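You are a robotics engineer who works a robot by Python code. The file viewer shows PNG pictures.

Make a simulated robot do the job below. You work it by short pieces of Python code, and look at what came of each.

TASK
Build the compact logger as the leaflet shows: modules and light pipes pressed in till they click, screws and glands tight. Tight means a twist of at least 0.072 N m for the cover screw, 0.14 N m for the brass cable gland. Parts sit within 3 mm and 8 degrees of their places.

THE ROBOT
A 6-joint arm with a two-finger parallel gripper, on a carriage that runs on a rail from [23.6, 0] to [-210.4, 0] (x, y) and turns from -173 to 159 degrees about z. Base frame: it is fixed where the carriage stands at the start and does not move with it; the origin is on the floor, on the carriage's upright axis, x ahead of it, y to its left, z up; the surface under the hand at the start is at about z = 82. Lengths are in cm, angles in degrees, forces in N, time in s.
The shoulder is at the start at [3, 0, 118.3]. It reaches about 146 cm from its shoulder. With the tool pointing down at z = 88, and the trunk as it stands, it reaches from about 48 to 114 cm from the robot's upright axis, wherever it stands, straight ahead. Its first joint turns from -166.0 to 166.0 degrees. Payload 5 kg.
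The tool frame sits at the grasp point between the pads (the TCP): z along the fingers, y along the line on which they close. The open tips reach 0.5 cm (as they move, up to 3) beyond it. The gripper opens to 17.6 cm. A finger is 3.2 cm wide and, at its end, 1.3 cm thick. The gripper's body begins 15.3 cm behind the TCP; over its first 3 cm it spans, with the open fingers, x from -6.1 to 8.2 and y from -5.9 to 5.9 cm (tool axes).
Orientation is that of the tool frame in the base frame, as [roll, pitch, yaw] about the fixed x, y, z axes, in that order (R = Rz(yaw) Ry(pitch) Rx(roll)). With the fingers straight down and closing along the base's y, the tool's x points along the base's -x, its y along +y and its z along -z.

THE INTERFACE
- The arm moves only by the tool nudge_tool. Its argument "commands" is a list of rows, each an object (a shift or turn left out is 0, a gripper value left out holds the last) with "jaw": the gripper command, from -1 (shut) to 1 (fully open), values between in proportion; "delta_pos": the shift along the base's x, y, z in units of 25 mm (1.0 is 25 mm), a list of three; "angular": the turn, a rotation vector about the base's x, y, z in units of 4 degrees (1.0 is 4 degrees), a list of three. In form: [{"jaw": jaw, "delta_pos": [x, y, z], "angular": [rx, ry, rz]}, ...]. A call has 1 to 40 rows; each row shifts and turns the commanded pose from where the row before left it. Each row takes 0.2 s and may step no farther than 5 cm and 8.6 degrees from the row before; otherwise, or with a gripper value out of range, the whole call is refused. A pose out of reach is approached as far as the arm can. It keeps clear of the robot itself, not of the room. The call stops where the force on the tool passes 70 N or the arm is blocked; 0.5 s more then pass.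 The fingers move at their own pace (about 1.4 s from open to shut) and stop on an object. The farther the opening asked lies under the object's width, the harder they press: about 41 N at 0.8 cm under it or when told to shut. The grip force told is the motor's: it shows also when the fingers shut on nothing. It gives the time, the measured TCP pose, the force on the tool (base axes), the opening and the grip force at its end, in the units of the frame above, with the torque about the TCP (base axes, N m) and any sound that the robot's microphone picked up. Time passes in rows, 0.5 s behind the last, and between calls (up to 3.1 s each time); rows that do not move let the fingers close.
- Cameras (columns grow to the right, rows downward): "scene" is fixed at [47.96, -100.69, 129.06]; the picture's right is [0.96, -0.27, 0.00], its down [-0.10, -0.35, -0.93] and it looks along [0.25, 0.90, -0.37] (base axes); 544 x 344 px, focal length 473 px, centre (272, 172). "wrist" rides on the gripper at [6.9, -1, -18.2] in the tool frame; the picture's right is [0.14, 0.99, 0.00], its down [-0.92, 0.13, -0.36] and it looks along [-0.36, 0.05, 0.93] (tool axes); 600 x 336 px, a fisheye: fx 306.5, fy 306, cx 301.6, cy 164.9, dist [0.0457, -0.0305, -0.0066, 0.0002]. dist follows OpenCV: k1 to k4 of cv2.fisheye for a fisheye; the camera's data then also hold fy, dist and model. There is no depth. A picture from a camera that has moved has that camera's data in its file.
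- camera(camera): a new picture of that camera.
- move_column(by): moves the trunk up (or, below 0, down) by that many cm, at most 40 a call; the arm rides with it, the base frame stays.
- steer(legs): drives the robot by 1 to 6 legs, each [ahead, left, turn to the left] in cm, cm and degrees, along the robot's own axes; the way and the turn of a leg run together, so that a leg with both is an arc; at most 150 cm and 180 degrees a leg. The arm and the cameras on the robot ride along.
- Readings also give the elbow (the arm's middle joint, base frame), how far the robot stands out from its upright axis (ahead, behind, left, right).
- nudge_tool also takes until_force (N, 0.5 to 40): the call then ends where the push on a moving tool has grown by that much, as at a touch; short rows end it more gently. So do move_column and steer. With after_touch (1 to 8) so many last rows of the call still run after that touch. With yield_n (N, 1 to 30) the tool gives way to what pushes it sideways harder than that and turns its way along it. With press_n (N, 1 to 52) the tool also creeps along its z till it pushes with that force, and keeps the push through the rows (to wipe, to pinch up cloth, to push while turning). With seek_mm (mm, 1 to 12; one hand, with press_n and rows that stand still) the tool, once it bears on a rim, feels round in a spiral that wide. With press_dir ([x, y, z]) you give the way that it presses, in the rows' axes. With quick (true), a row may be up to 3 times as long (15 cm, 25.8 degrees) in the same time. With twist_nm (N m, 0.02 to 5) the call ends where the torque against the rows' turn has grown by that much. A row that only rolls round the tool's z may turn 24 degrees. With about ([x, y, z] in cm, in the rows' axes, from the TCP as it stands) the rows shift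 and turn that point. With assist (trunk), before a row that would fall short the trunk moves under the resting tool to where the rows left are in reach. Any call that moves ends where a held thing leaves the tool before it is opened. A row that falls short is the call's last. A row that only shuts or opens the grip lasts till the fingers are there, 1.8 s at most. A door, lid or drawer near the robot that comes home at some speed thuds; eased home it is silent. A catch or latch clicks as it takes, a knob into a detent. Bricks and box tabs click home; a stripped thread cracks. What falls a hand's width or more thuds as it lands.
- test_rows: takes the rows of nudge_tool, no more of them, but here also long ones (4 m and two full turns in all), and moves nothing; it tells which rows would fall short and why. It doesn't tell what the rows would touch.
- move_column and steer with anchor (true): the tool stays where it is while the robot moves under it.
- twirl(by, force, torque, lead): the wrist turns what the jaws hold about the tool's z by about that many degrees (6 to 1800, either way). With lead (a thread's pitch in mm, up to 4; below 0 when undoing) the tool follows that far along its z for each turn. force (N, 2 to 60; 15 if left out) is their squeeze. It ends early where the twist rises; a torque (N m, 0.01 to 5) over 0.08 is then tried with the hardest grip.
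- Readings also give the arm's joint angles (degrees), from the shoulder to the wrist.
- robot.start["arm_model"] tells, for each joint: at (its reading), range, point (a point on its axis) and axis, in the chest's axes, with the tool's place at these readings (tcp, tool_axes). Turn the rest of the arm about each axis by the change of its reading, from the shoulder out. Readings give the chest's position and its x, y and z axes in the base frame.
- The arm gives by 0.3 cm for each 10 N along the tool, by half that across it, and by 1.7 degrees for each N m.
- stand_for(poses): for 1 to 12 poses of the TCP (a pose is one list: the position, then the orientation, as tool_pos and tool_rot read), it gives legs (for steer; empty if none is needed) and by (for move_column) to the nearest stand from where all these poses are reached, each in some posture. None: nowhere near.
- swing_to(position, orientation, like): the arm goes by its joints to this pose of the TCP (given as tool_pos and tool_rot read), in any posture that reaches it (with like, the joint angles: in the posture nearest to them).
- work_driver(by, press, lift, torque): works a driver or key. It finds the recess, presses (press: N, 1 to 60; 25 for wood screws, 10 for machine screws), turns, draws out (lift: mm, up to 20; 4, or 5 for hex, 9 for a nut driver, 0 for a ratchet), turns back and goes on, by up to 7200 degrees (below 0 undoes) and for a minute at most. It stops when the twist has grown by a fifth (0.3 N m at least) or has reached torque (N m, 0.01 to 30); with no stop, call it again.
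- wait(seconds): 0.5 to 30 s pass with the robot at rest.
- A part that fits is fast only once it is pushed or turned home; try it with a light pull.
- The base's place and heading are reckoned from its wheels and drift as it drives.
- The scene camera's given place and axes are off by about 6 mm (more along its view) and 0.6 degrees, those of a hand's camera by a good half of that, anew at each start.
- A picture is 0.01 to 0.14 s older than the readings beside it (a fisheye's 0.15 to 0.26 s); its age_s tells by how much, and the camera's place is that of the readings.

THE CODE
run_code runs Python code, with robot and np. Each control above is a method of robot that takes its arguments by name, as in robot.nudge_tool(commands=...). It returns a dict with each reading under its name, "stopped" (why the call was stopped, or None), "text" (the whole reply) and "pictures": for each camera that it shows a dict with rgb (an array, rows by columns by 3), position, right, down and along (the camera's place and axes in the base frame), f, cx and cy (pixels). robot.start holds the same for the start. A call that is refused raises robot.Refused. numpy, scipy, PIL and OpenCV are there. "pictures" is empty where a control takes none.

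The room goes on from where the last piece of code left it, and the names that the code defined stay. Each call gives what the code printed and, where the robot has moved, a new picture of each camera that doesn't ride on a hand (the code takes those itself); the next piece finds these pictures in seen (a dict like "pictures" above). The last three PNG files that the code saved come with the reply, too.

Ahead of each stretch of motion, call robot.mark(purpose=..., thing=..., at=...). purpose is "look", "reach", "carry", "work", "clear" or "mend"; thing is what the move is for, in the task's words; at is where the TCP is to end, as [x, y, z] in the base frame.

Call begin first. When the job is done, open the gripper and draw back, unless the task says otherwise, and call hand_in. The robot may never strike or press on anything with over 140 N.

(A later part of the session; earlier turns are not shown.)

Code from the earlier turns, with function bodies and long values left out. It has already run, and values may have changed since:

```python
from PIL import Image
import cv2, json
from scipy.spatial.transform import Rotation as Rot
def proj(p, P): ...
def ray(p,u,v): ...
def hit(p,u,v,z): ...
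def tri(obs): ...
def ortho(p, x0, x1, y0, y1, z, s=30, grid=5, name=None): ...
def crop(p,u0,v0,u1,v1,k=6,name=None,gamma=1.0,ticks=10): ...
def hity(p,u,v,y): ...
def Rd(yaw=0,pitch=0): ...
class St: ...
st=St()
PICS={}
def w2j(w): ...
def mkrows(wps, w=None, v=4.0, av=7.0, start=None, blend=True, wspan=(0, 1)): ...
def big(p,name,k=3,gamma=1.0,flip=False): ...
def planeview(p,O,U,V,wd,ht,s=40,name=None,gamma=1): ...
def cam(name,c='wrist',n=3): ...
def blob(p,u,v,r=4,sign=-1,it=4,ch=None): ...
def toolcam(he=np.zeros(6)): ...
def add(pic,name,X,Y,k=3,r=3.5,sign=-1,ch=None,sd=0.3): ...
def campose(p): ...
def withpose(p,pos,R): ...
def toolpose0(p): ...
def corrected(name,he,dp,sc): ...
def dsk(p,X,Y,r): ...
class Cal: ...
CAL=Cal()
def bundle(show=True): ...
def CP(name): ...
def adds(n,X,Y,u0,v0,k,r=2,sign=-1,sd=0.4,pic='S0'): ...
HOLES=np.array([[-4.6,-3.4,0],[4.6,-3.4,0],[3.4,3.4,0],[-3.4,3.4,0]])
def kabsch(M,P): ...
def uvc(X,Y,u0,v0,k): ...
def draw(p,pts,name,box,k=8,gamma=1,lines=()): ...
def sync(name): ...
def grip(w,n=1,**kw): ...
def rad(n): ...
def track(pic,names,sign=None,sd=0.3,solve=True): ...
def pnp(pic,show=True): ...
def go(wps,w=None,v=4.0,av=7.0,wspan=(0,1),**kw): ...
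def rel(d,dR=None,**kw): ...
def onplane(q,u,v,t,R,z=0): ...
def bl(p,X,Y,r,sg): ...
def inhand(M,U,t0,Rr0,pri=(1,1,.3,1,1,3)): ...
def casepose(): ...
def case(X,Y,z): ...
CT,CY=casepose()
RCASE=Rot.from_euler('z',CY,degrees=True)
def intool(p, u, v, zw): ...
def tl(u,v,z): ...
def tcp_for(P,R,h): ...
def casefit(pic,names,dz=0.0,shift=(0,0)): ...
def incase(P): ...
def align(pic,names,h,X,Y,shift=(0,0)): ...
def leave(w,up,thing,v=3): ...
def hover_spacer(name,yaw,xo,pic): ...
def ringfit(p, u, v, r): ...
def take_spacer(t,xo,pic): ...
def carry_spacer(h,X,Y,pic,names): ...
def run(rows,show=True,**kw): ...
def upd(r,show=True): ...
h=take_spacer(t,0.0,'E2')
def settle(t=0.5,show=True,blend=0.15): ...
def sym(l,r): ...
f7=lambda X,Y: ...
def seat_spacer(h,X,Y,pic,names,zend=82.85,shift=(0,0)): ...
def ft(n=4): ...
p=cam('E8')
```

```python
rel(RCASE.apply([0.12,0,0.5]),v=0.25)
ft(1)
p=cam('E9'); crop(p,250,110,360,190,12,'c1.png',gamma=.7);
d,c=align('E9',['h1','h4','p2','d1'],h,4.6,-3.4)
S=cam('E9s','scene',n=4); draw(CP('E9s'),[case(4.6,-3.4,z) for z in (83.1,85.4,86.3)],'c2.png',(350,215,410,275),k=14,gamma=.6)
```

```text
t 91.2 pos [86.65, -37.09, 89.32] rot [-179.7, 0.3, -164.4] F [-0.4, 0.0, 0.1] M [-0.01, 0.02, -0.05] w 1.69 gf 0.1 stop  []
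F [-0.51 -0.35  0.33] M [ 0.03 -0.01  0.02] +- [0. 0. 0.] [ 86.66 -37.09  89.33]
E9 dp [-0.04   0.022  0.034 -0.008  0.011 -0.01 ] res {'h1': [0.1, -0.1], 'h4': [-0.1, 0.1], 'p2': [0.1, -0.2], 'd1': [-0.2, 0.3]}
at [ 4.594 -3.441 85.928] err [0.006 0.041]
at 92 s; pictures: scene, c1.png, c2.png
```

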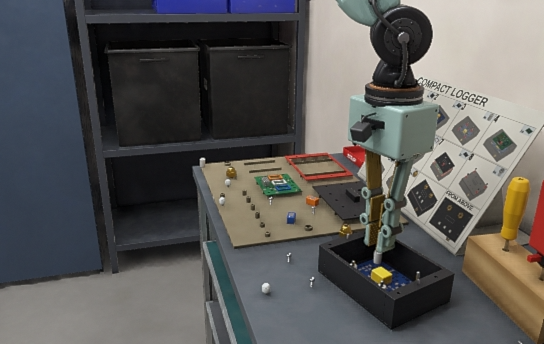

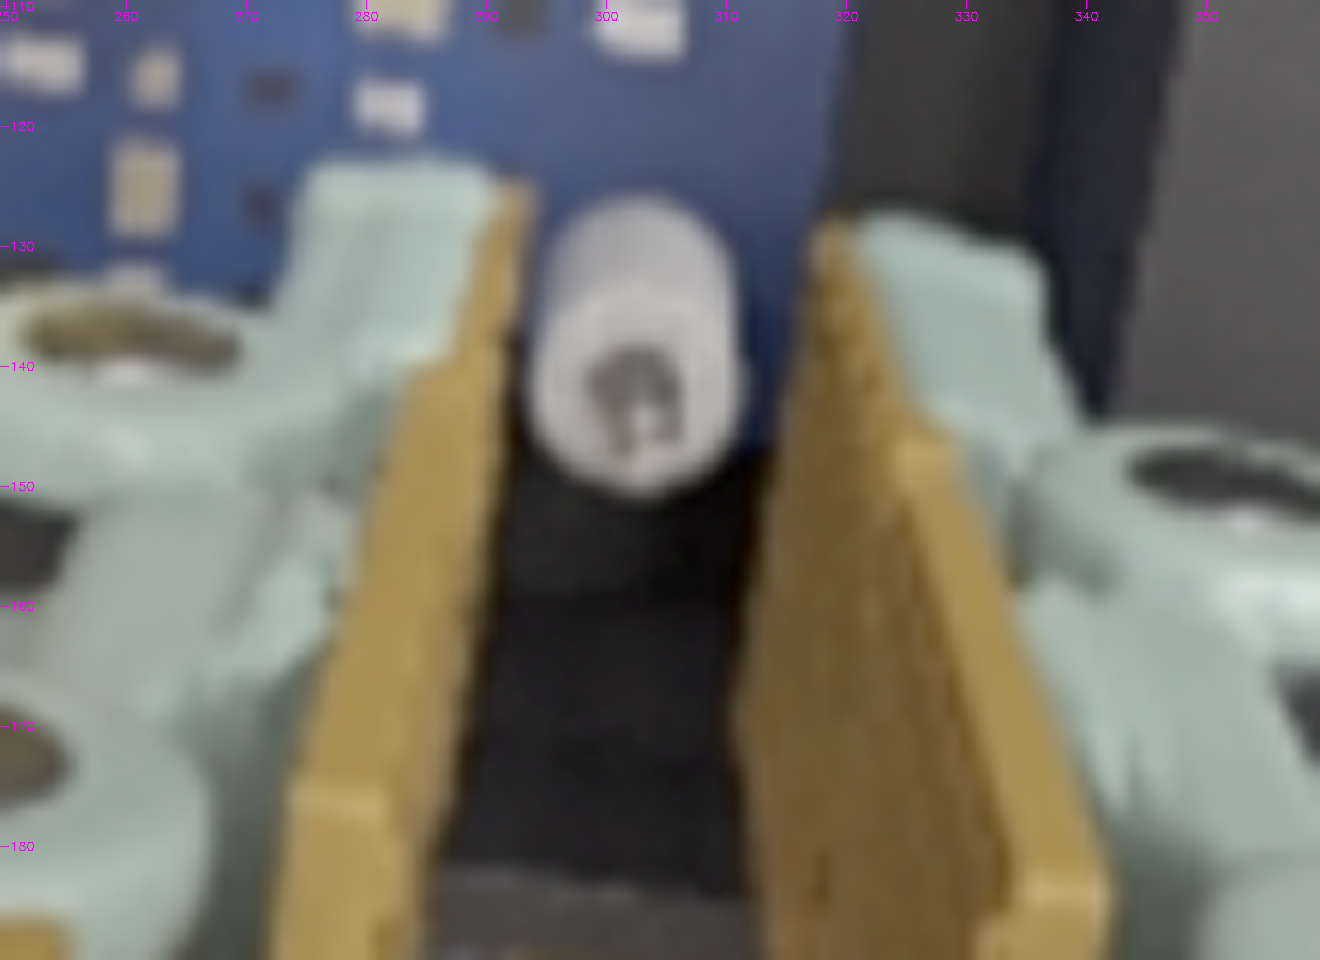

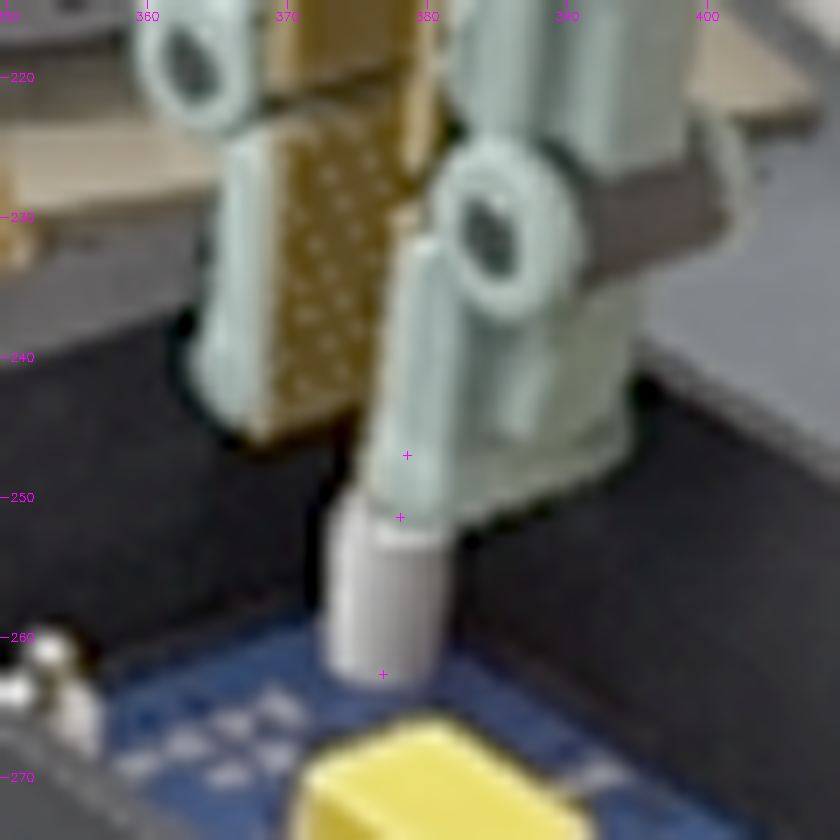

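```python
t=hover_spacer('sp1',CY-90,0.0,'F1'); print(st.cmd)
```

```text
t 96.7 pos [63.5, 19.84, 88.29] rot [-179.8, 0.2, -164.8] F [0.9, -0.1, -0.1] M [0.02, 0.0, 0.04] w 2.6 gf 0.1 stop  ['mean force: [-0.04, 0.23, -0.12]']
seen [300.5 144.4 302.  145.3] [63.694 19.861 84.87 ] [-0.087 -0.014  3.427]
[63.637 19.741 88.553]
at 97 s; pictures: scene, c1.png
```

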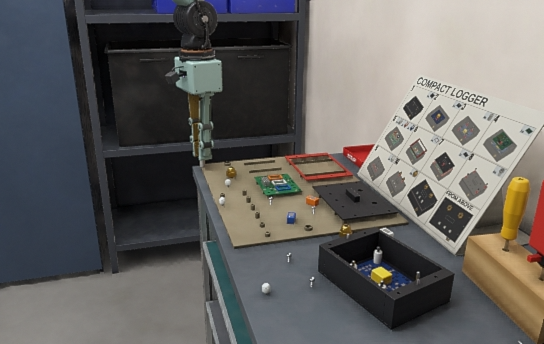

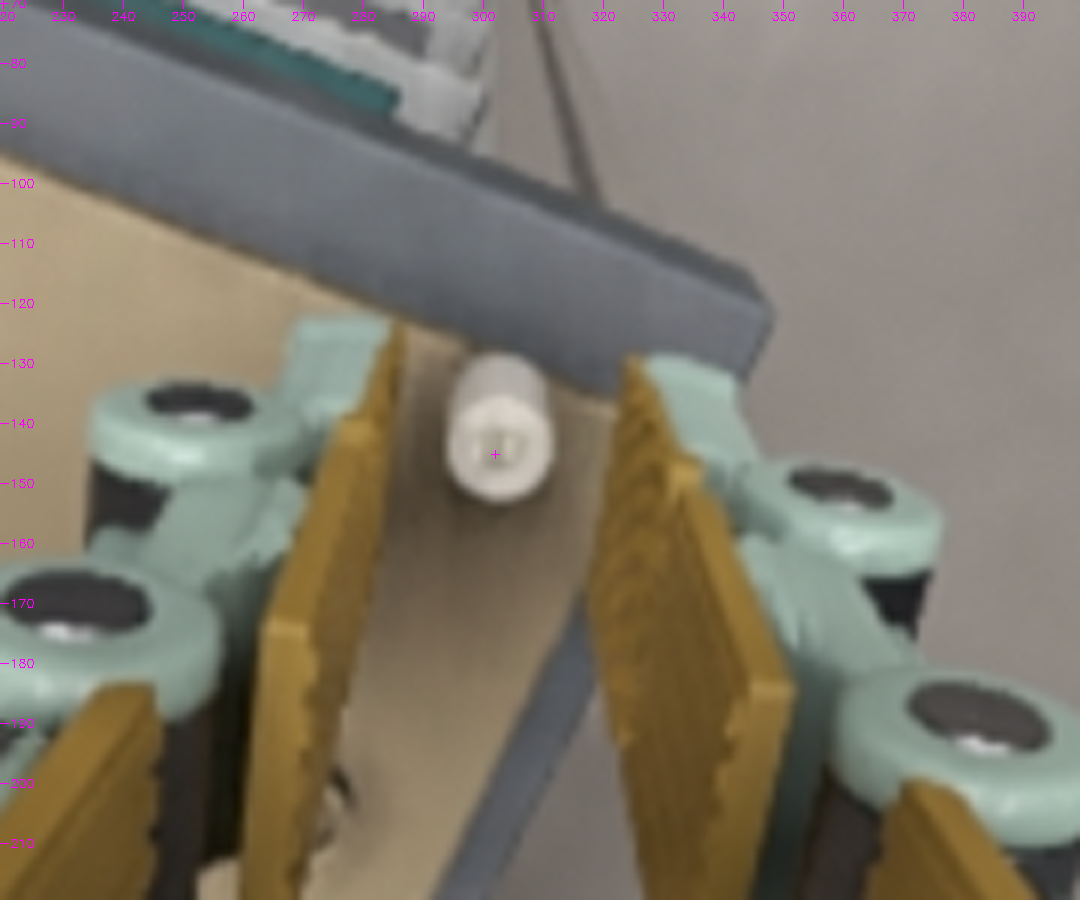

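```python
rel(st.cR.apply([0,0.03,1.6]),v=0.8,w=2.2)
if st.pos[2]>86.85: rel([0,0,86.7-st.pos[2]])
grip(0.65)
p=cam('F2'); u,v=proj(toolcam(CAL.he),[0,0,1.8]); u,v=ringfit(p,u,v,9.5); P,tt=intool('F2',u,v,84.87); print('in hand',tt)
draw(CP('F2'),[P],'c1.png',(270,110,340,170),k=10)
h=np.array([tt[0],tt[1]*0.5,tt[2]])+CP('F2')['Rt'].inv().apply([0,0,-2.31]); print(h)
carry_spacer(h,-4.6,-3.4,'F3',None)
```

```text
t 97.9 pos [63.52, 19.8, 86.85] rot [-179.9, -0.1, -164.7] F [0.1, -0.1, -0.3] M [-0.02, -0.01, 0.03] w 2.21 gf 0.1 stop  []
t 99.2 pos [63.59, 19.78, 86.96] rot [-179.9, 0.0, -164.7] F [-0.1, -0.6, -0.5] M [0.02, -0.01, -0.01] w 1.27 gf 24.0 stop  ['mean force: [0.16, 0.04, -0.08]']
in hand [-0.23  -0.109  2.032]
[-0.231 -0.05   4.342]
t 104.8 pos [88.68, -45.61, 91.39] rot [-179.9, 0.0, -164.7] F [-0.3, 0.0, 0.5] M [0.0, -0.01, -0.01] w 1.27 gf 24.1 stop  ['mean force: [-0.09, 0.15, -0.37]']
at 105 s; pictures: scene, c1.png, c2.png
```

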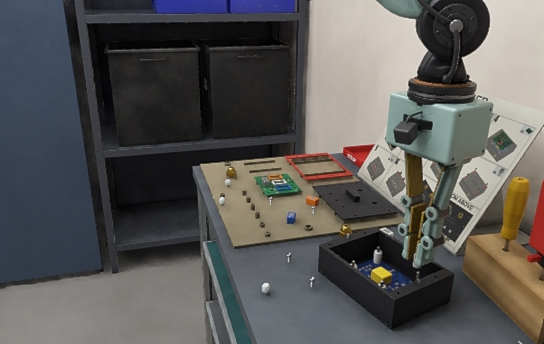

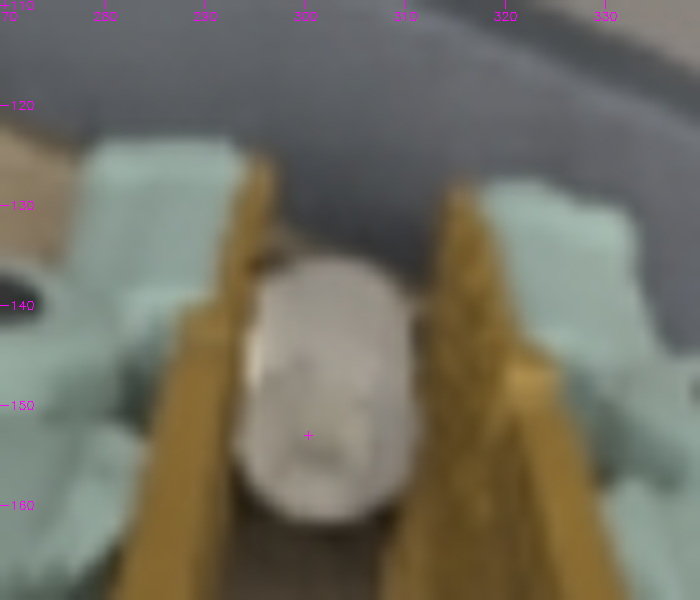

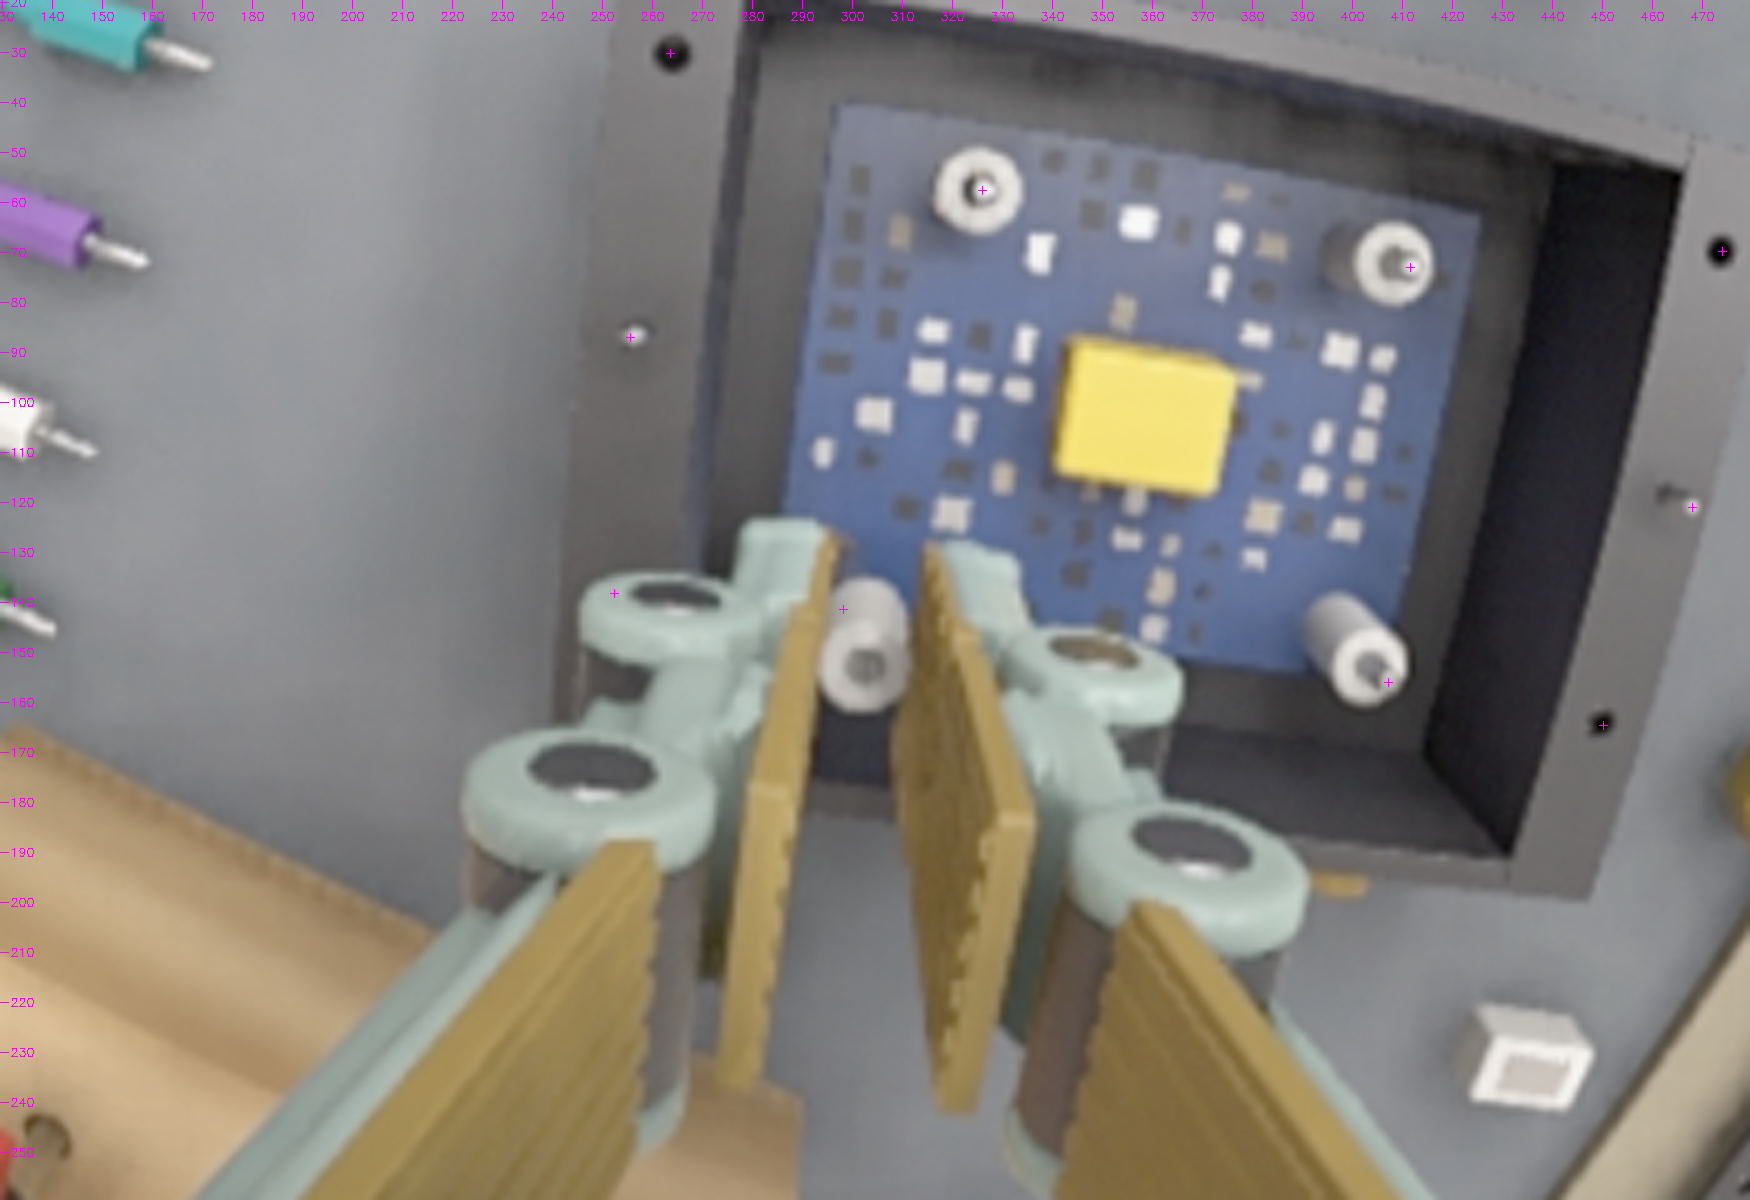

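```python
u,v=ringfit(PICS['F3'],302.3,152.3,9.5); top=tl(u,v,2.03); print(u,v,top, tl(302.9,143.6,4.34))
h=np.array([top[0],0.0,4.34])
d,c=align('F3',['h1','h2','h3','d1','d2'],h,-4.6,-3.4)
go([(st.cmd+d+[0,0,-0.1],st.cR),(st.cmd+d+[0,0,86.55-c[2]],st.cR)],v=0.3); settle(show=False); cam('F4')
d,c=align('F4',['h1','h2','h3','d1','d2'],h,-4.6,-3.4)
```

```text
302.7 153.00000000000003 [-0.2    0.051  2.03 ] [-0.231  0.074  4.34 ]
F3 dp [ 0.005 -0.03   0.082  0.019  0.013  0.015] res {'h1': [0.0, -0.1], 'h2': [0.1, 0.1], 'h3': [0.0, -0.1], 'd1': [-0.2, -0.0], 'd2': [-0.4, 0.4]}
at [-4.346 -3.243 87.181] err [-0.254 -0.157]
t 106.1 pos [89.11, -46.08, 90.72] rot [-179.9, 0.0, -164.7] F [0.9, 0.2, -0.5] M [-0.04, -0.03, 0.0] w 1.27 gf 23.5 stop  []
F4 dp [-0.042  0.002  0.14   0.036  0.02  -0.168] res {'h1': [0.1, -0.0], 'h2': [0.1, 0.2], 'h3': [-0.0, -0.1], 'd1': [-0.4, 0.0], 'd2': [-0.1, -0.1]}
at [-4.788 -3.487 86.458] err [0.188 0.087]
at 107 s; pictures: scene
```

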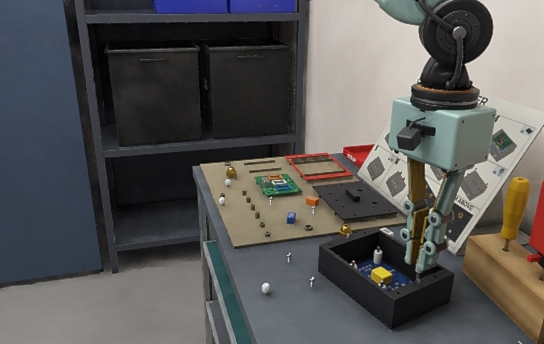

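```python
d=RCASE.apply([0.11,0.06,0]); z0=st.pos[2]
go([(st.cmd+d+[0,0,-0.05],st.cR),(st.cmd+d+[0,0,-1.2],st.cR)],v=0.25,until_force=5)
cam('F5'); d,c=align('F5',['h1','h2','h3','d1','d2'],h,-4.6,-3.4); crop(PICS['F5'],250,110,360,190,12,'c1.png',gamma=.7);
```

```text
t 108.3 pos [89.1, -45.86, 89.76] rot [-180.0, -0.4, -164.7] F [-3.3, 0.5, -0.9] M [0.0, 0.07, 0.02] w 1.27 gf 23.5 stop  []
F5 dp [-0.045 -0.064  0.238  0.033  0.015 -0.041] res {'h1': [0.0, -0.0], 'h2': [0.1, 0.1], 'h3': [-0.1, -0.1], 'd1': [-0.3, 0.0], 'd2': [-0.1, 0.0]}
at [-4.669 -3.475 85.589] err [0.069 0.075]
at 108 s; pictures: scene, c1.png
```

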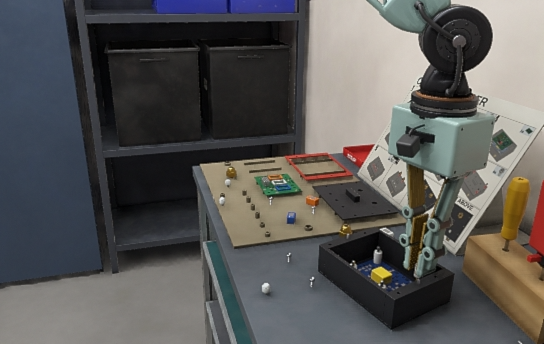

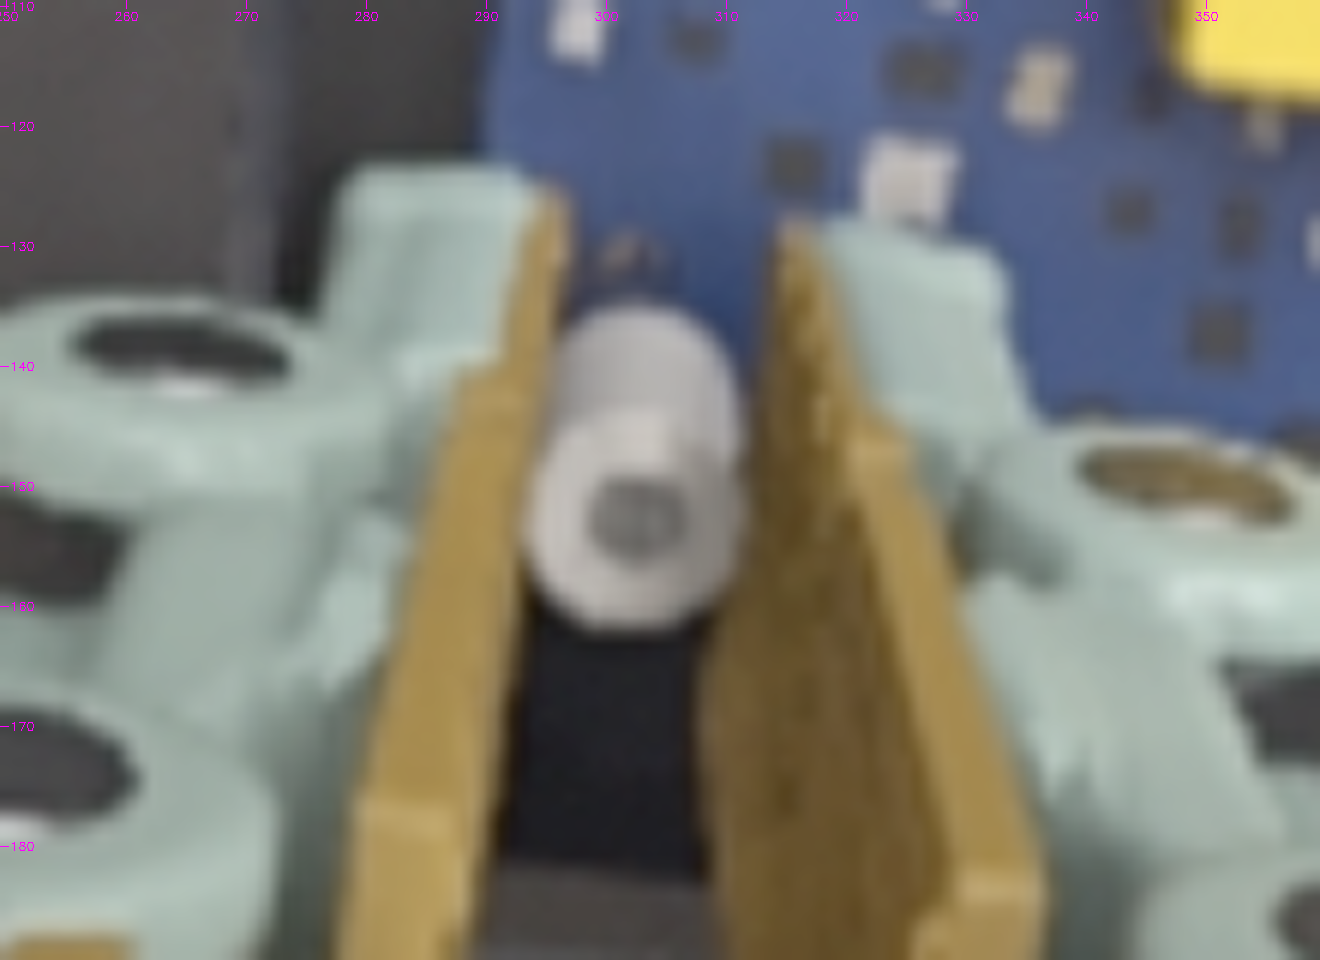

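```python
rel([-0.09,0.02,-0.35],v=0.3)
robot.mark(purpose='clear',thing='spacer',at=(st.cmd+[0,0,4]).tolist())
grip(1.75,n=2); settle()
p=cam('F6'); crop(p,250,110,360,190,12,'c1.png',gamma=.7);
S=cam('F6s','scene',n=4); draw(CP('F6s'),[case(-4.6,-3.4,z) for z in (83.1,85.4,86.3)],'c2.png',(380,235,450,305),k=12,gamma=.6)
```

```text
t 109.3 pos [89.0, -45.91, 89.29] rot [-180.0, 0.1, -164.7] F [0.4, -0.4, -0.1] M [0.02, 0.03, 0.02] w 1.27 gf 23.3 stop  []
t 110.0 pos [88.99, -45.9, 89.33] rot [-180.0, 0.1, -164.7] F [-0.5, -0.2, 0.4] M [0.0, 0.0, 0.0] w 1.71 gf 0.1 stop  ['mean force: [0.16, 0.23, 0.03]']
t 110.5 pos [88.99, -45.9, 89.33] rot [-180.0, 0.1, -164.7] F [-0.2, -1.1, 0.0] M [0.0, 0.03, -0.02] w 1.71 gf 0.0 stop  ['mean force: [0.24, -0.02, -0.03]']
at 111 s; pictures: scene, c1.png, c2.png
```

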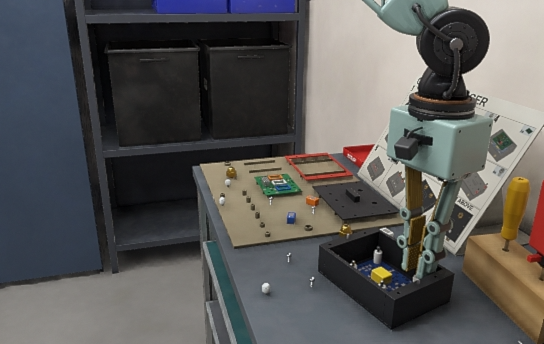

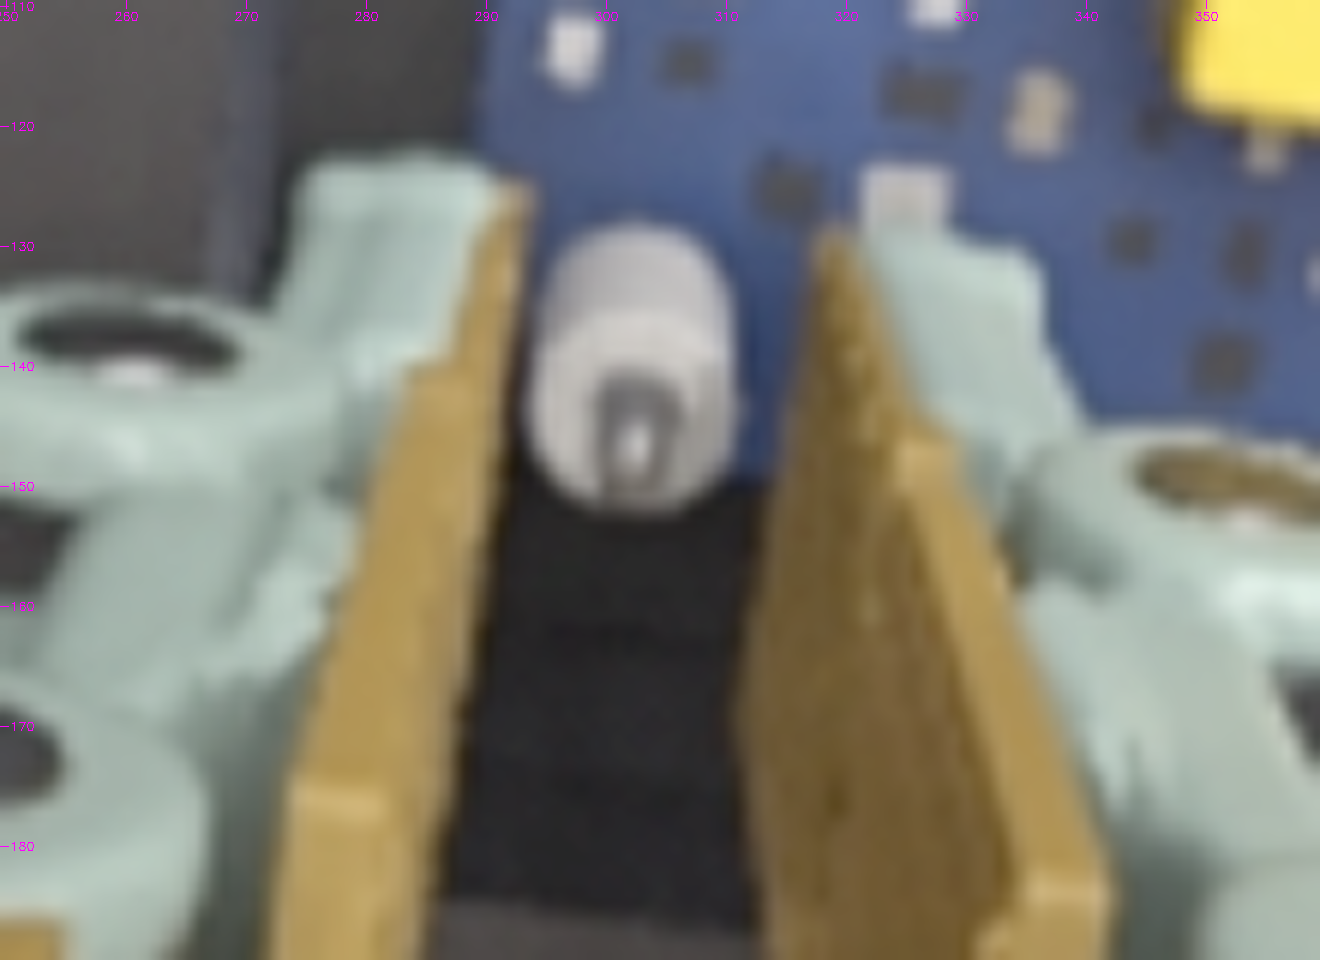

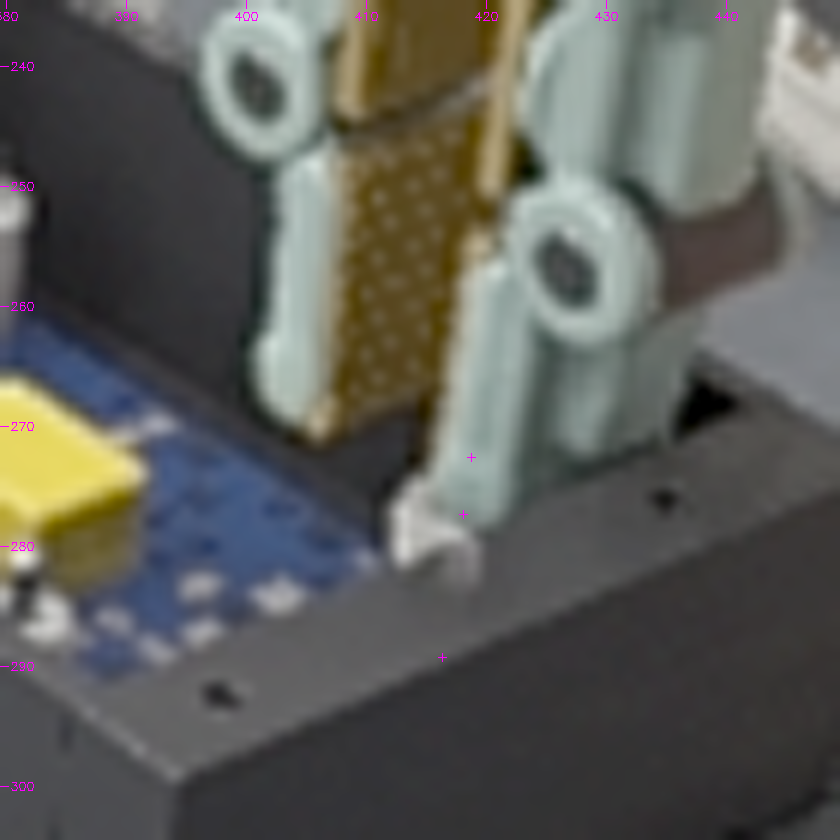

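```python
tg,Rg,e=kabsch(HOLES,[CAL.L[n] for n in ('g2','g1','g4','g3')]); print(tg,Rg.as_euler('xyz',degrees=True),np.abs(e).max())
Rg=Rot.from_euler('z',Rg.as_euler('xyz')[2])
def partview(pic,t,R,z,wx=7,wy=5.5,s=60,gamma=1,grid=True):
    im=planeview(CP(pic),t+R.apply([-wx,wy,z]),R.apply([1,0,0]),R.apply([0,-1,0]),2*wx,2*wy,s=s,gamma=gamma); im=np.ascontiguousarray(im)
    if grid:
        for x in range(-int(wx),int(wx)+1):
            for y in range(-int(wy),int(wy)+1):
                cv2.drawMarker(im,(int((x+wx)*s),int((wy-y)*s)),(255,0,255),cv2.MARKER_CROSS,9 if x==0 or y==0 else 4,1)
    cv2.putText(im,'%s z=%g'%(pic,z),(5,15),0,.5,(255,0,255),1); return im
Image.fromarray(np.vstack([np.hstack([partview(p_,tg,Rg,z) for p_ in ('M1','B2')]) for z in (0.6,1.7)])).save('c1.png')
```

```text
[79.295  0.926 83.73 ] [ -0.248  -0.058 -89.95 ] 0.021231453806001
at 111 s; pictures: c1.png
```

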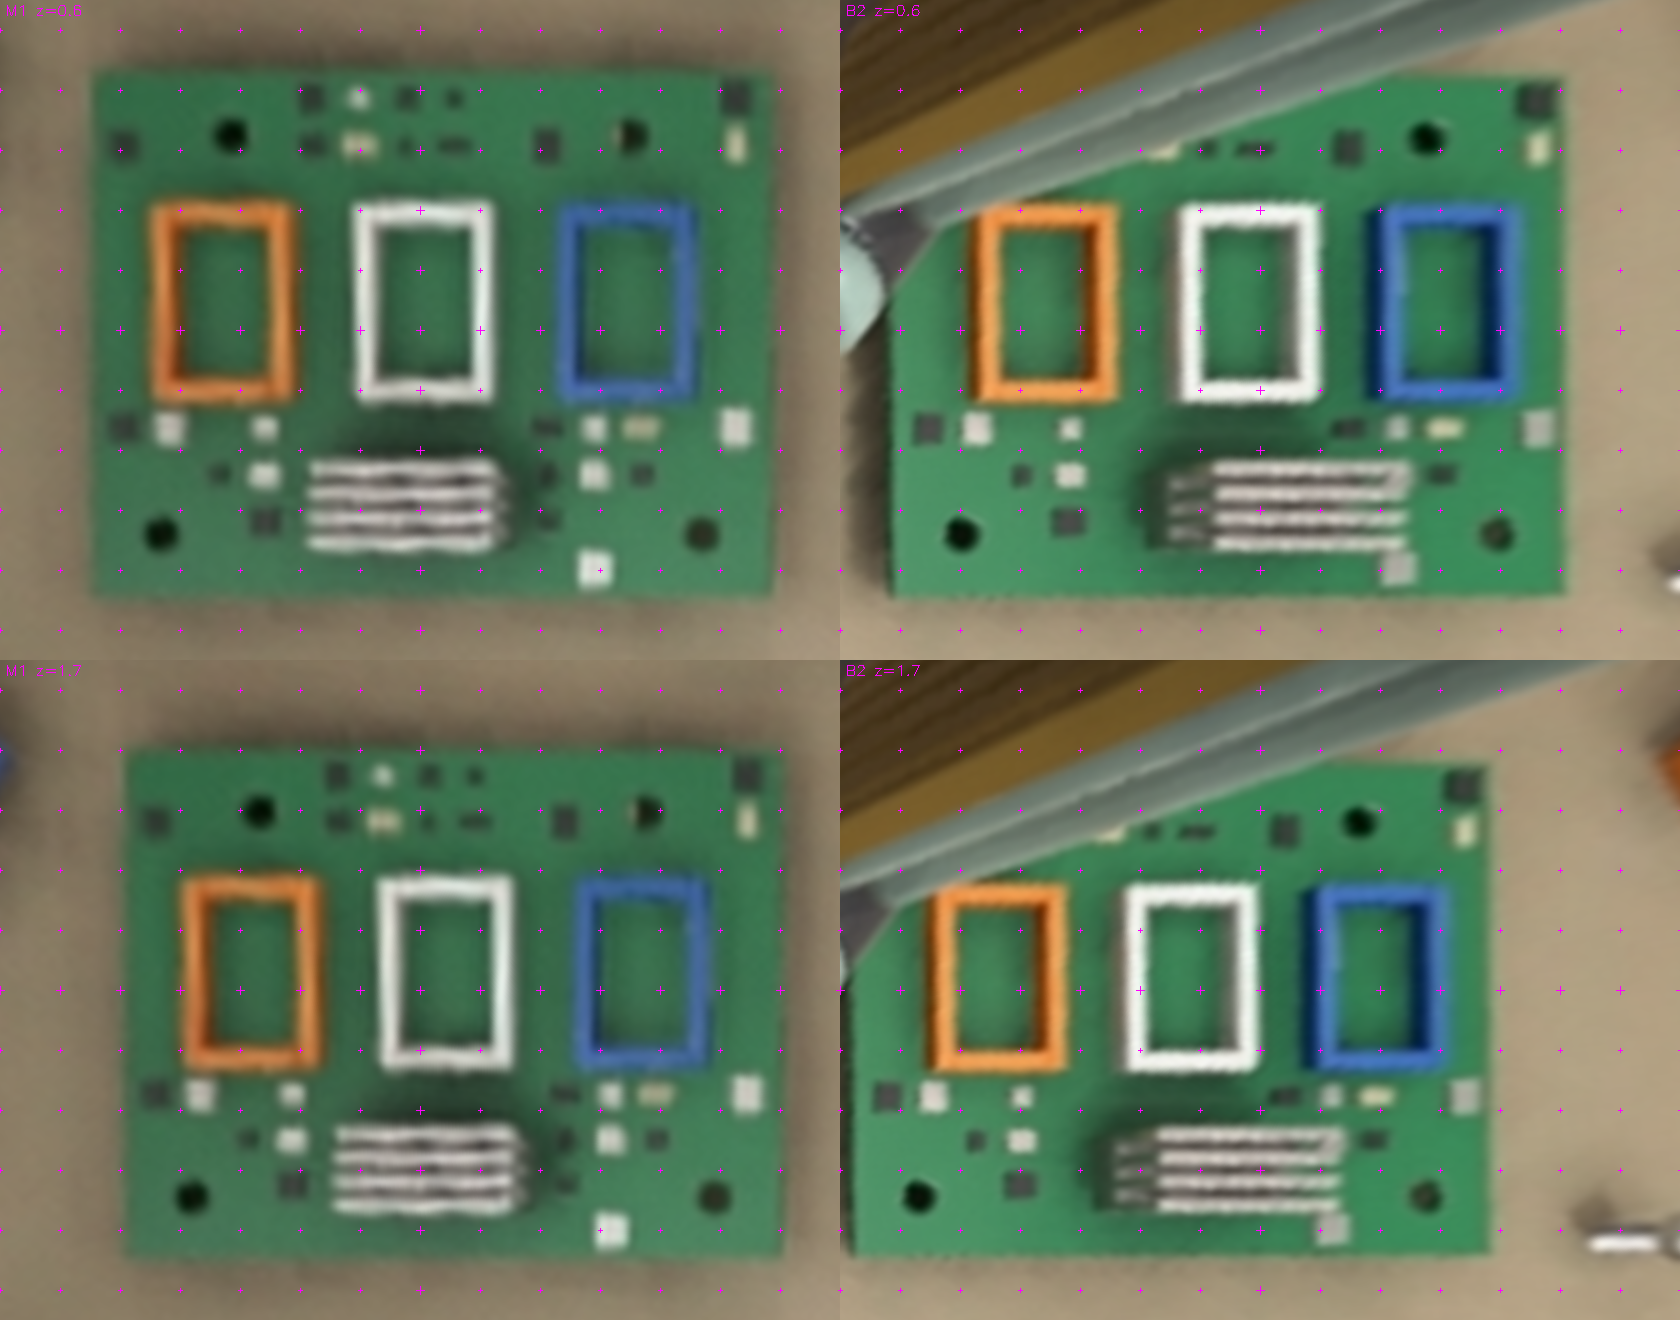

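```python
def travel(H,RG,w=None,zs=92.3,ze=None,lift=1.2,v=3.8,wspan=(0.3,0.7),pre=2.0):
    c=st.cmd.copy(); a=np.r_[c[:2],max(zs,c[2]+0.3)]; e=np.r_[H[:2],ze if ze else H[2]+pre]; u=(e-a); u[2]=0; L=np.linalg.norm(u); u/=L; k=min(3,L/3)
    zt=max(a[2],e[2])+lift
    r=go([(a,st.cR),(np.r_[(a+u*k)[:2],zt],st.cR),(np.r_[(e-u*k)[:2],max(e[2]+lift,min(zt,e[2]+3))],RG),(e,RG),(H,RG)],w=w,v=v,wspan=wspan,show=False); settle(); return r
GG=tg+Rg.apply([0,-3.05,3.1]); RG=Rd(0.05)
robot.mark(purpose='reach',thing='green board',at=GG.tolist())
travel(GG+[0,0,2.3],RG,w=4.8)
G1=cam('G1'); draw(CP('G1'),[CAL.L[n] for n in ('g1','g2','g3','g4','t3','t4','t5','t6','k1','k2')],'c1.png',(130,20,480,280),k=5)
```

```text
t 114.9 pos [76.28, 0.86, 89.32] rot [-179.8, 0.1, -179.6] F [-0.6, -0.5, -0.2] M [-0.06, -0.01, 0.01] w 4.84 gf 0.0 stop  ['mean force: [0.08, -0.11, -0.21]']
at 115 s; pictures: scene, c1.png
```

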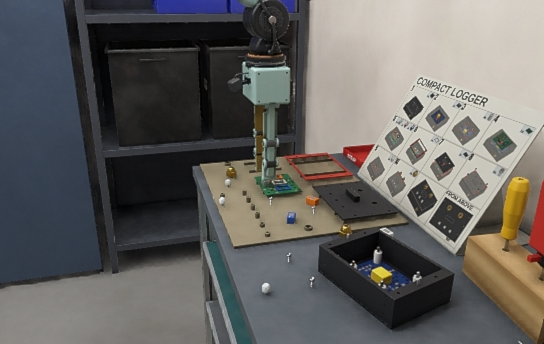

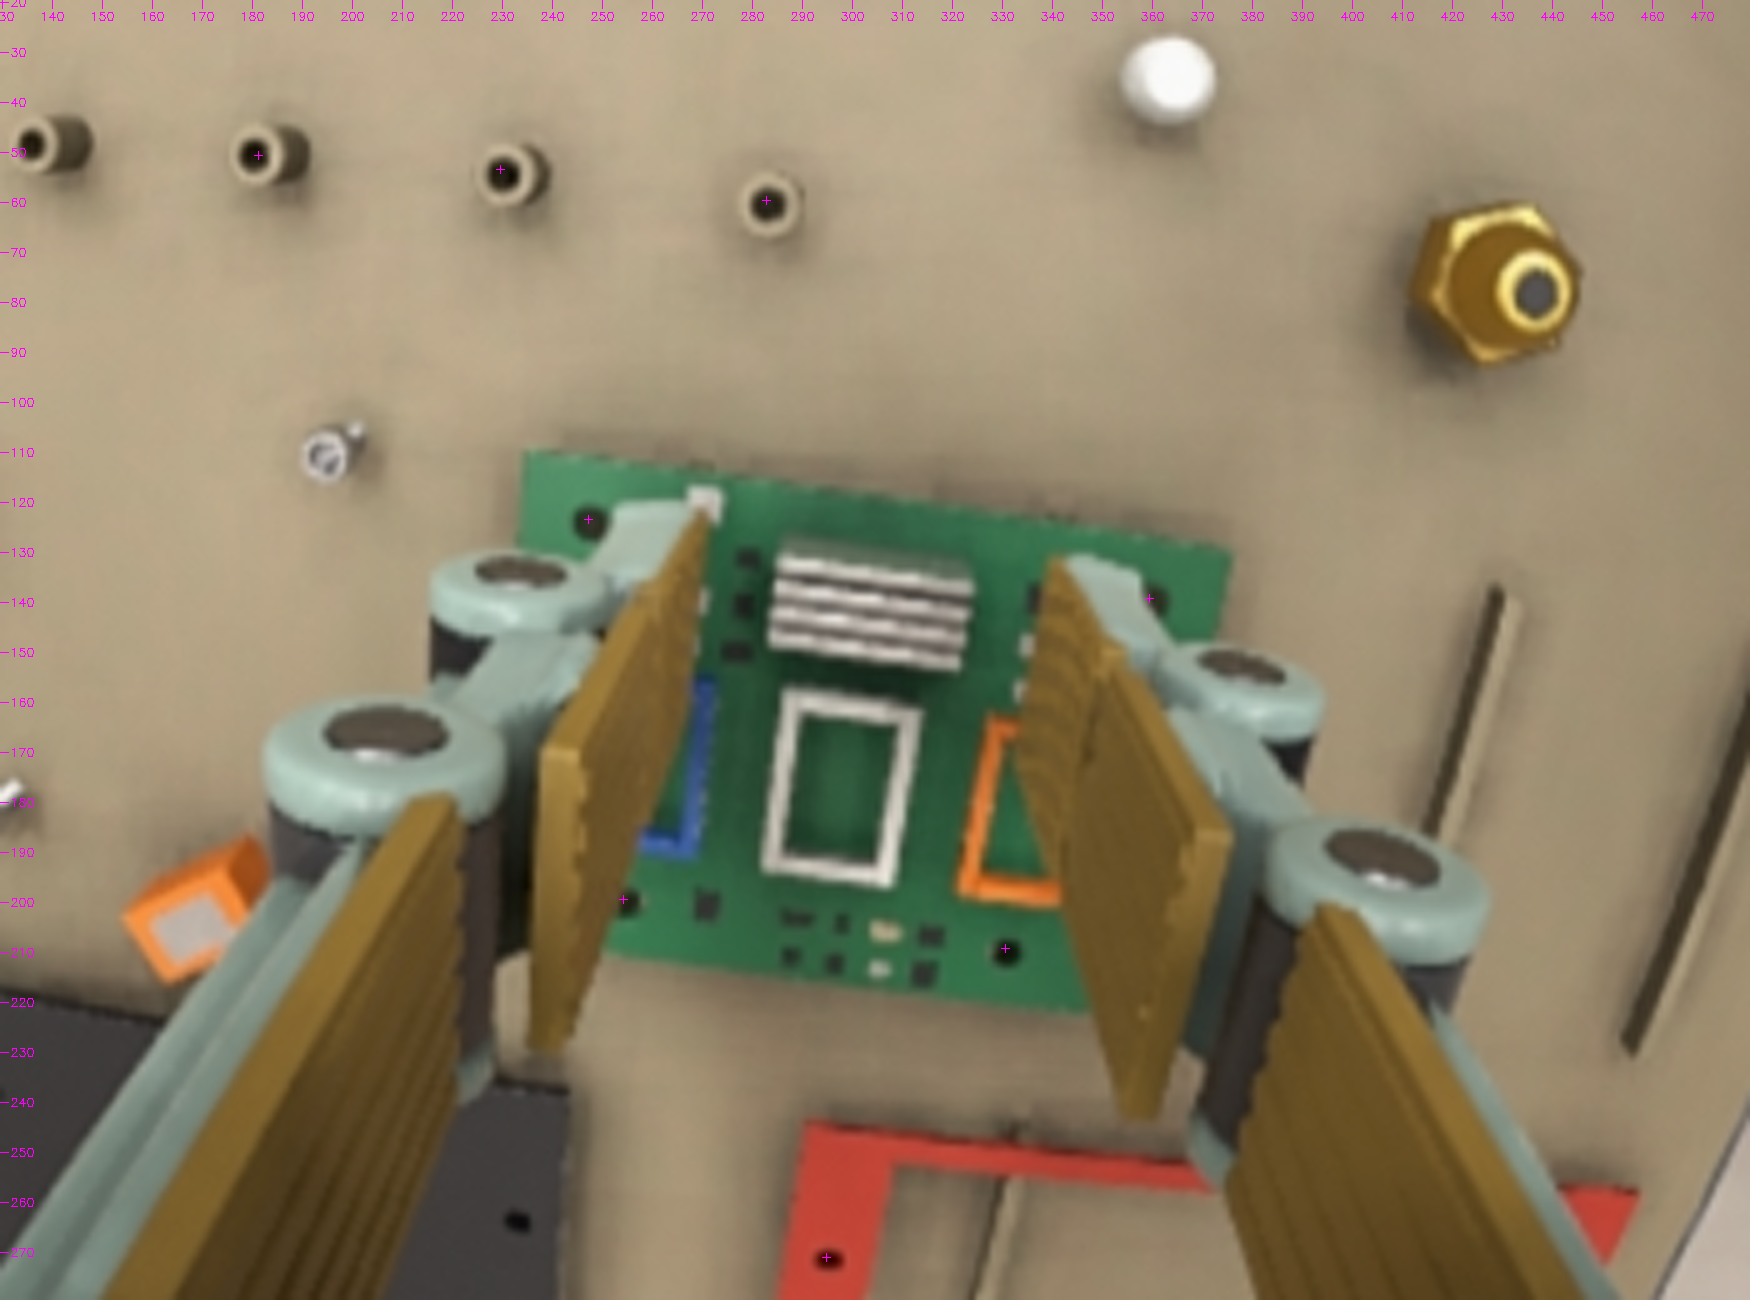

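```python
for n,X,Y,r in (('g1',590,522,5),('g3',1007,952,4.5),('k1',829,1260,4.3),('v0',517,1221,4),('t5',768,204,5),('t4',503,175,4.6),('t3',254,155,4.4),('t2',32,145,4),('gl1',1536,293,6.5)): adds(n,X,Y,130,20,5,r=r,sd=.3 if n[0]!='t' else .5,pic='G1')
pnp('G1'); q=CP('G1'); e=GG-q['t']; print(e)
rel(e,Rot.from_euler('z',-0.3,degrees=True),v=0.9,w=4.0,show=False)
robot.mark(purpose='carry',thing='green board',at=case(0,-3.05,88.7).tolist())
grip(2.0); settle(show=False)
G2=cam('G2'); draw(CP('G2'),[CAL.L[n] for n in ('g1','g2','g3','g4','t3','t4','t5','t6','k1','k2')],'c1.png',(180,50,440,280),k=6)
```

```text
G1 dp [-0.061 -0.046 -0.039  0.04  -0.042  0.014] tool [76.28  0.85 89.26] [-179.84    0.26 -179.63] maxres 0.97
[-0.036  0.073 -2.428]
t 117.0 pos [76.32, 0.92, 86.67] rot [-179.6, 0.1, 180.0] F [0.3, -1.0, -1.2] M [-0.01, 0.0, 0.02] w 3.0 gf 37.2 stop  ['mean force: [-0.16, -0.26, -0.1]']
at 118 s; pictures: scene, c1.png
```

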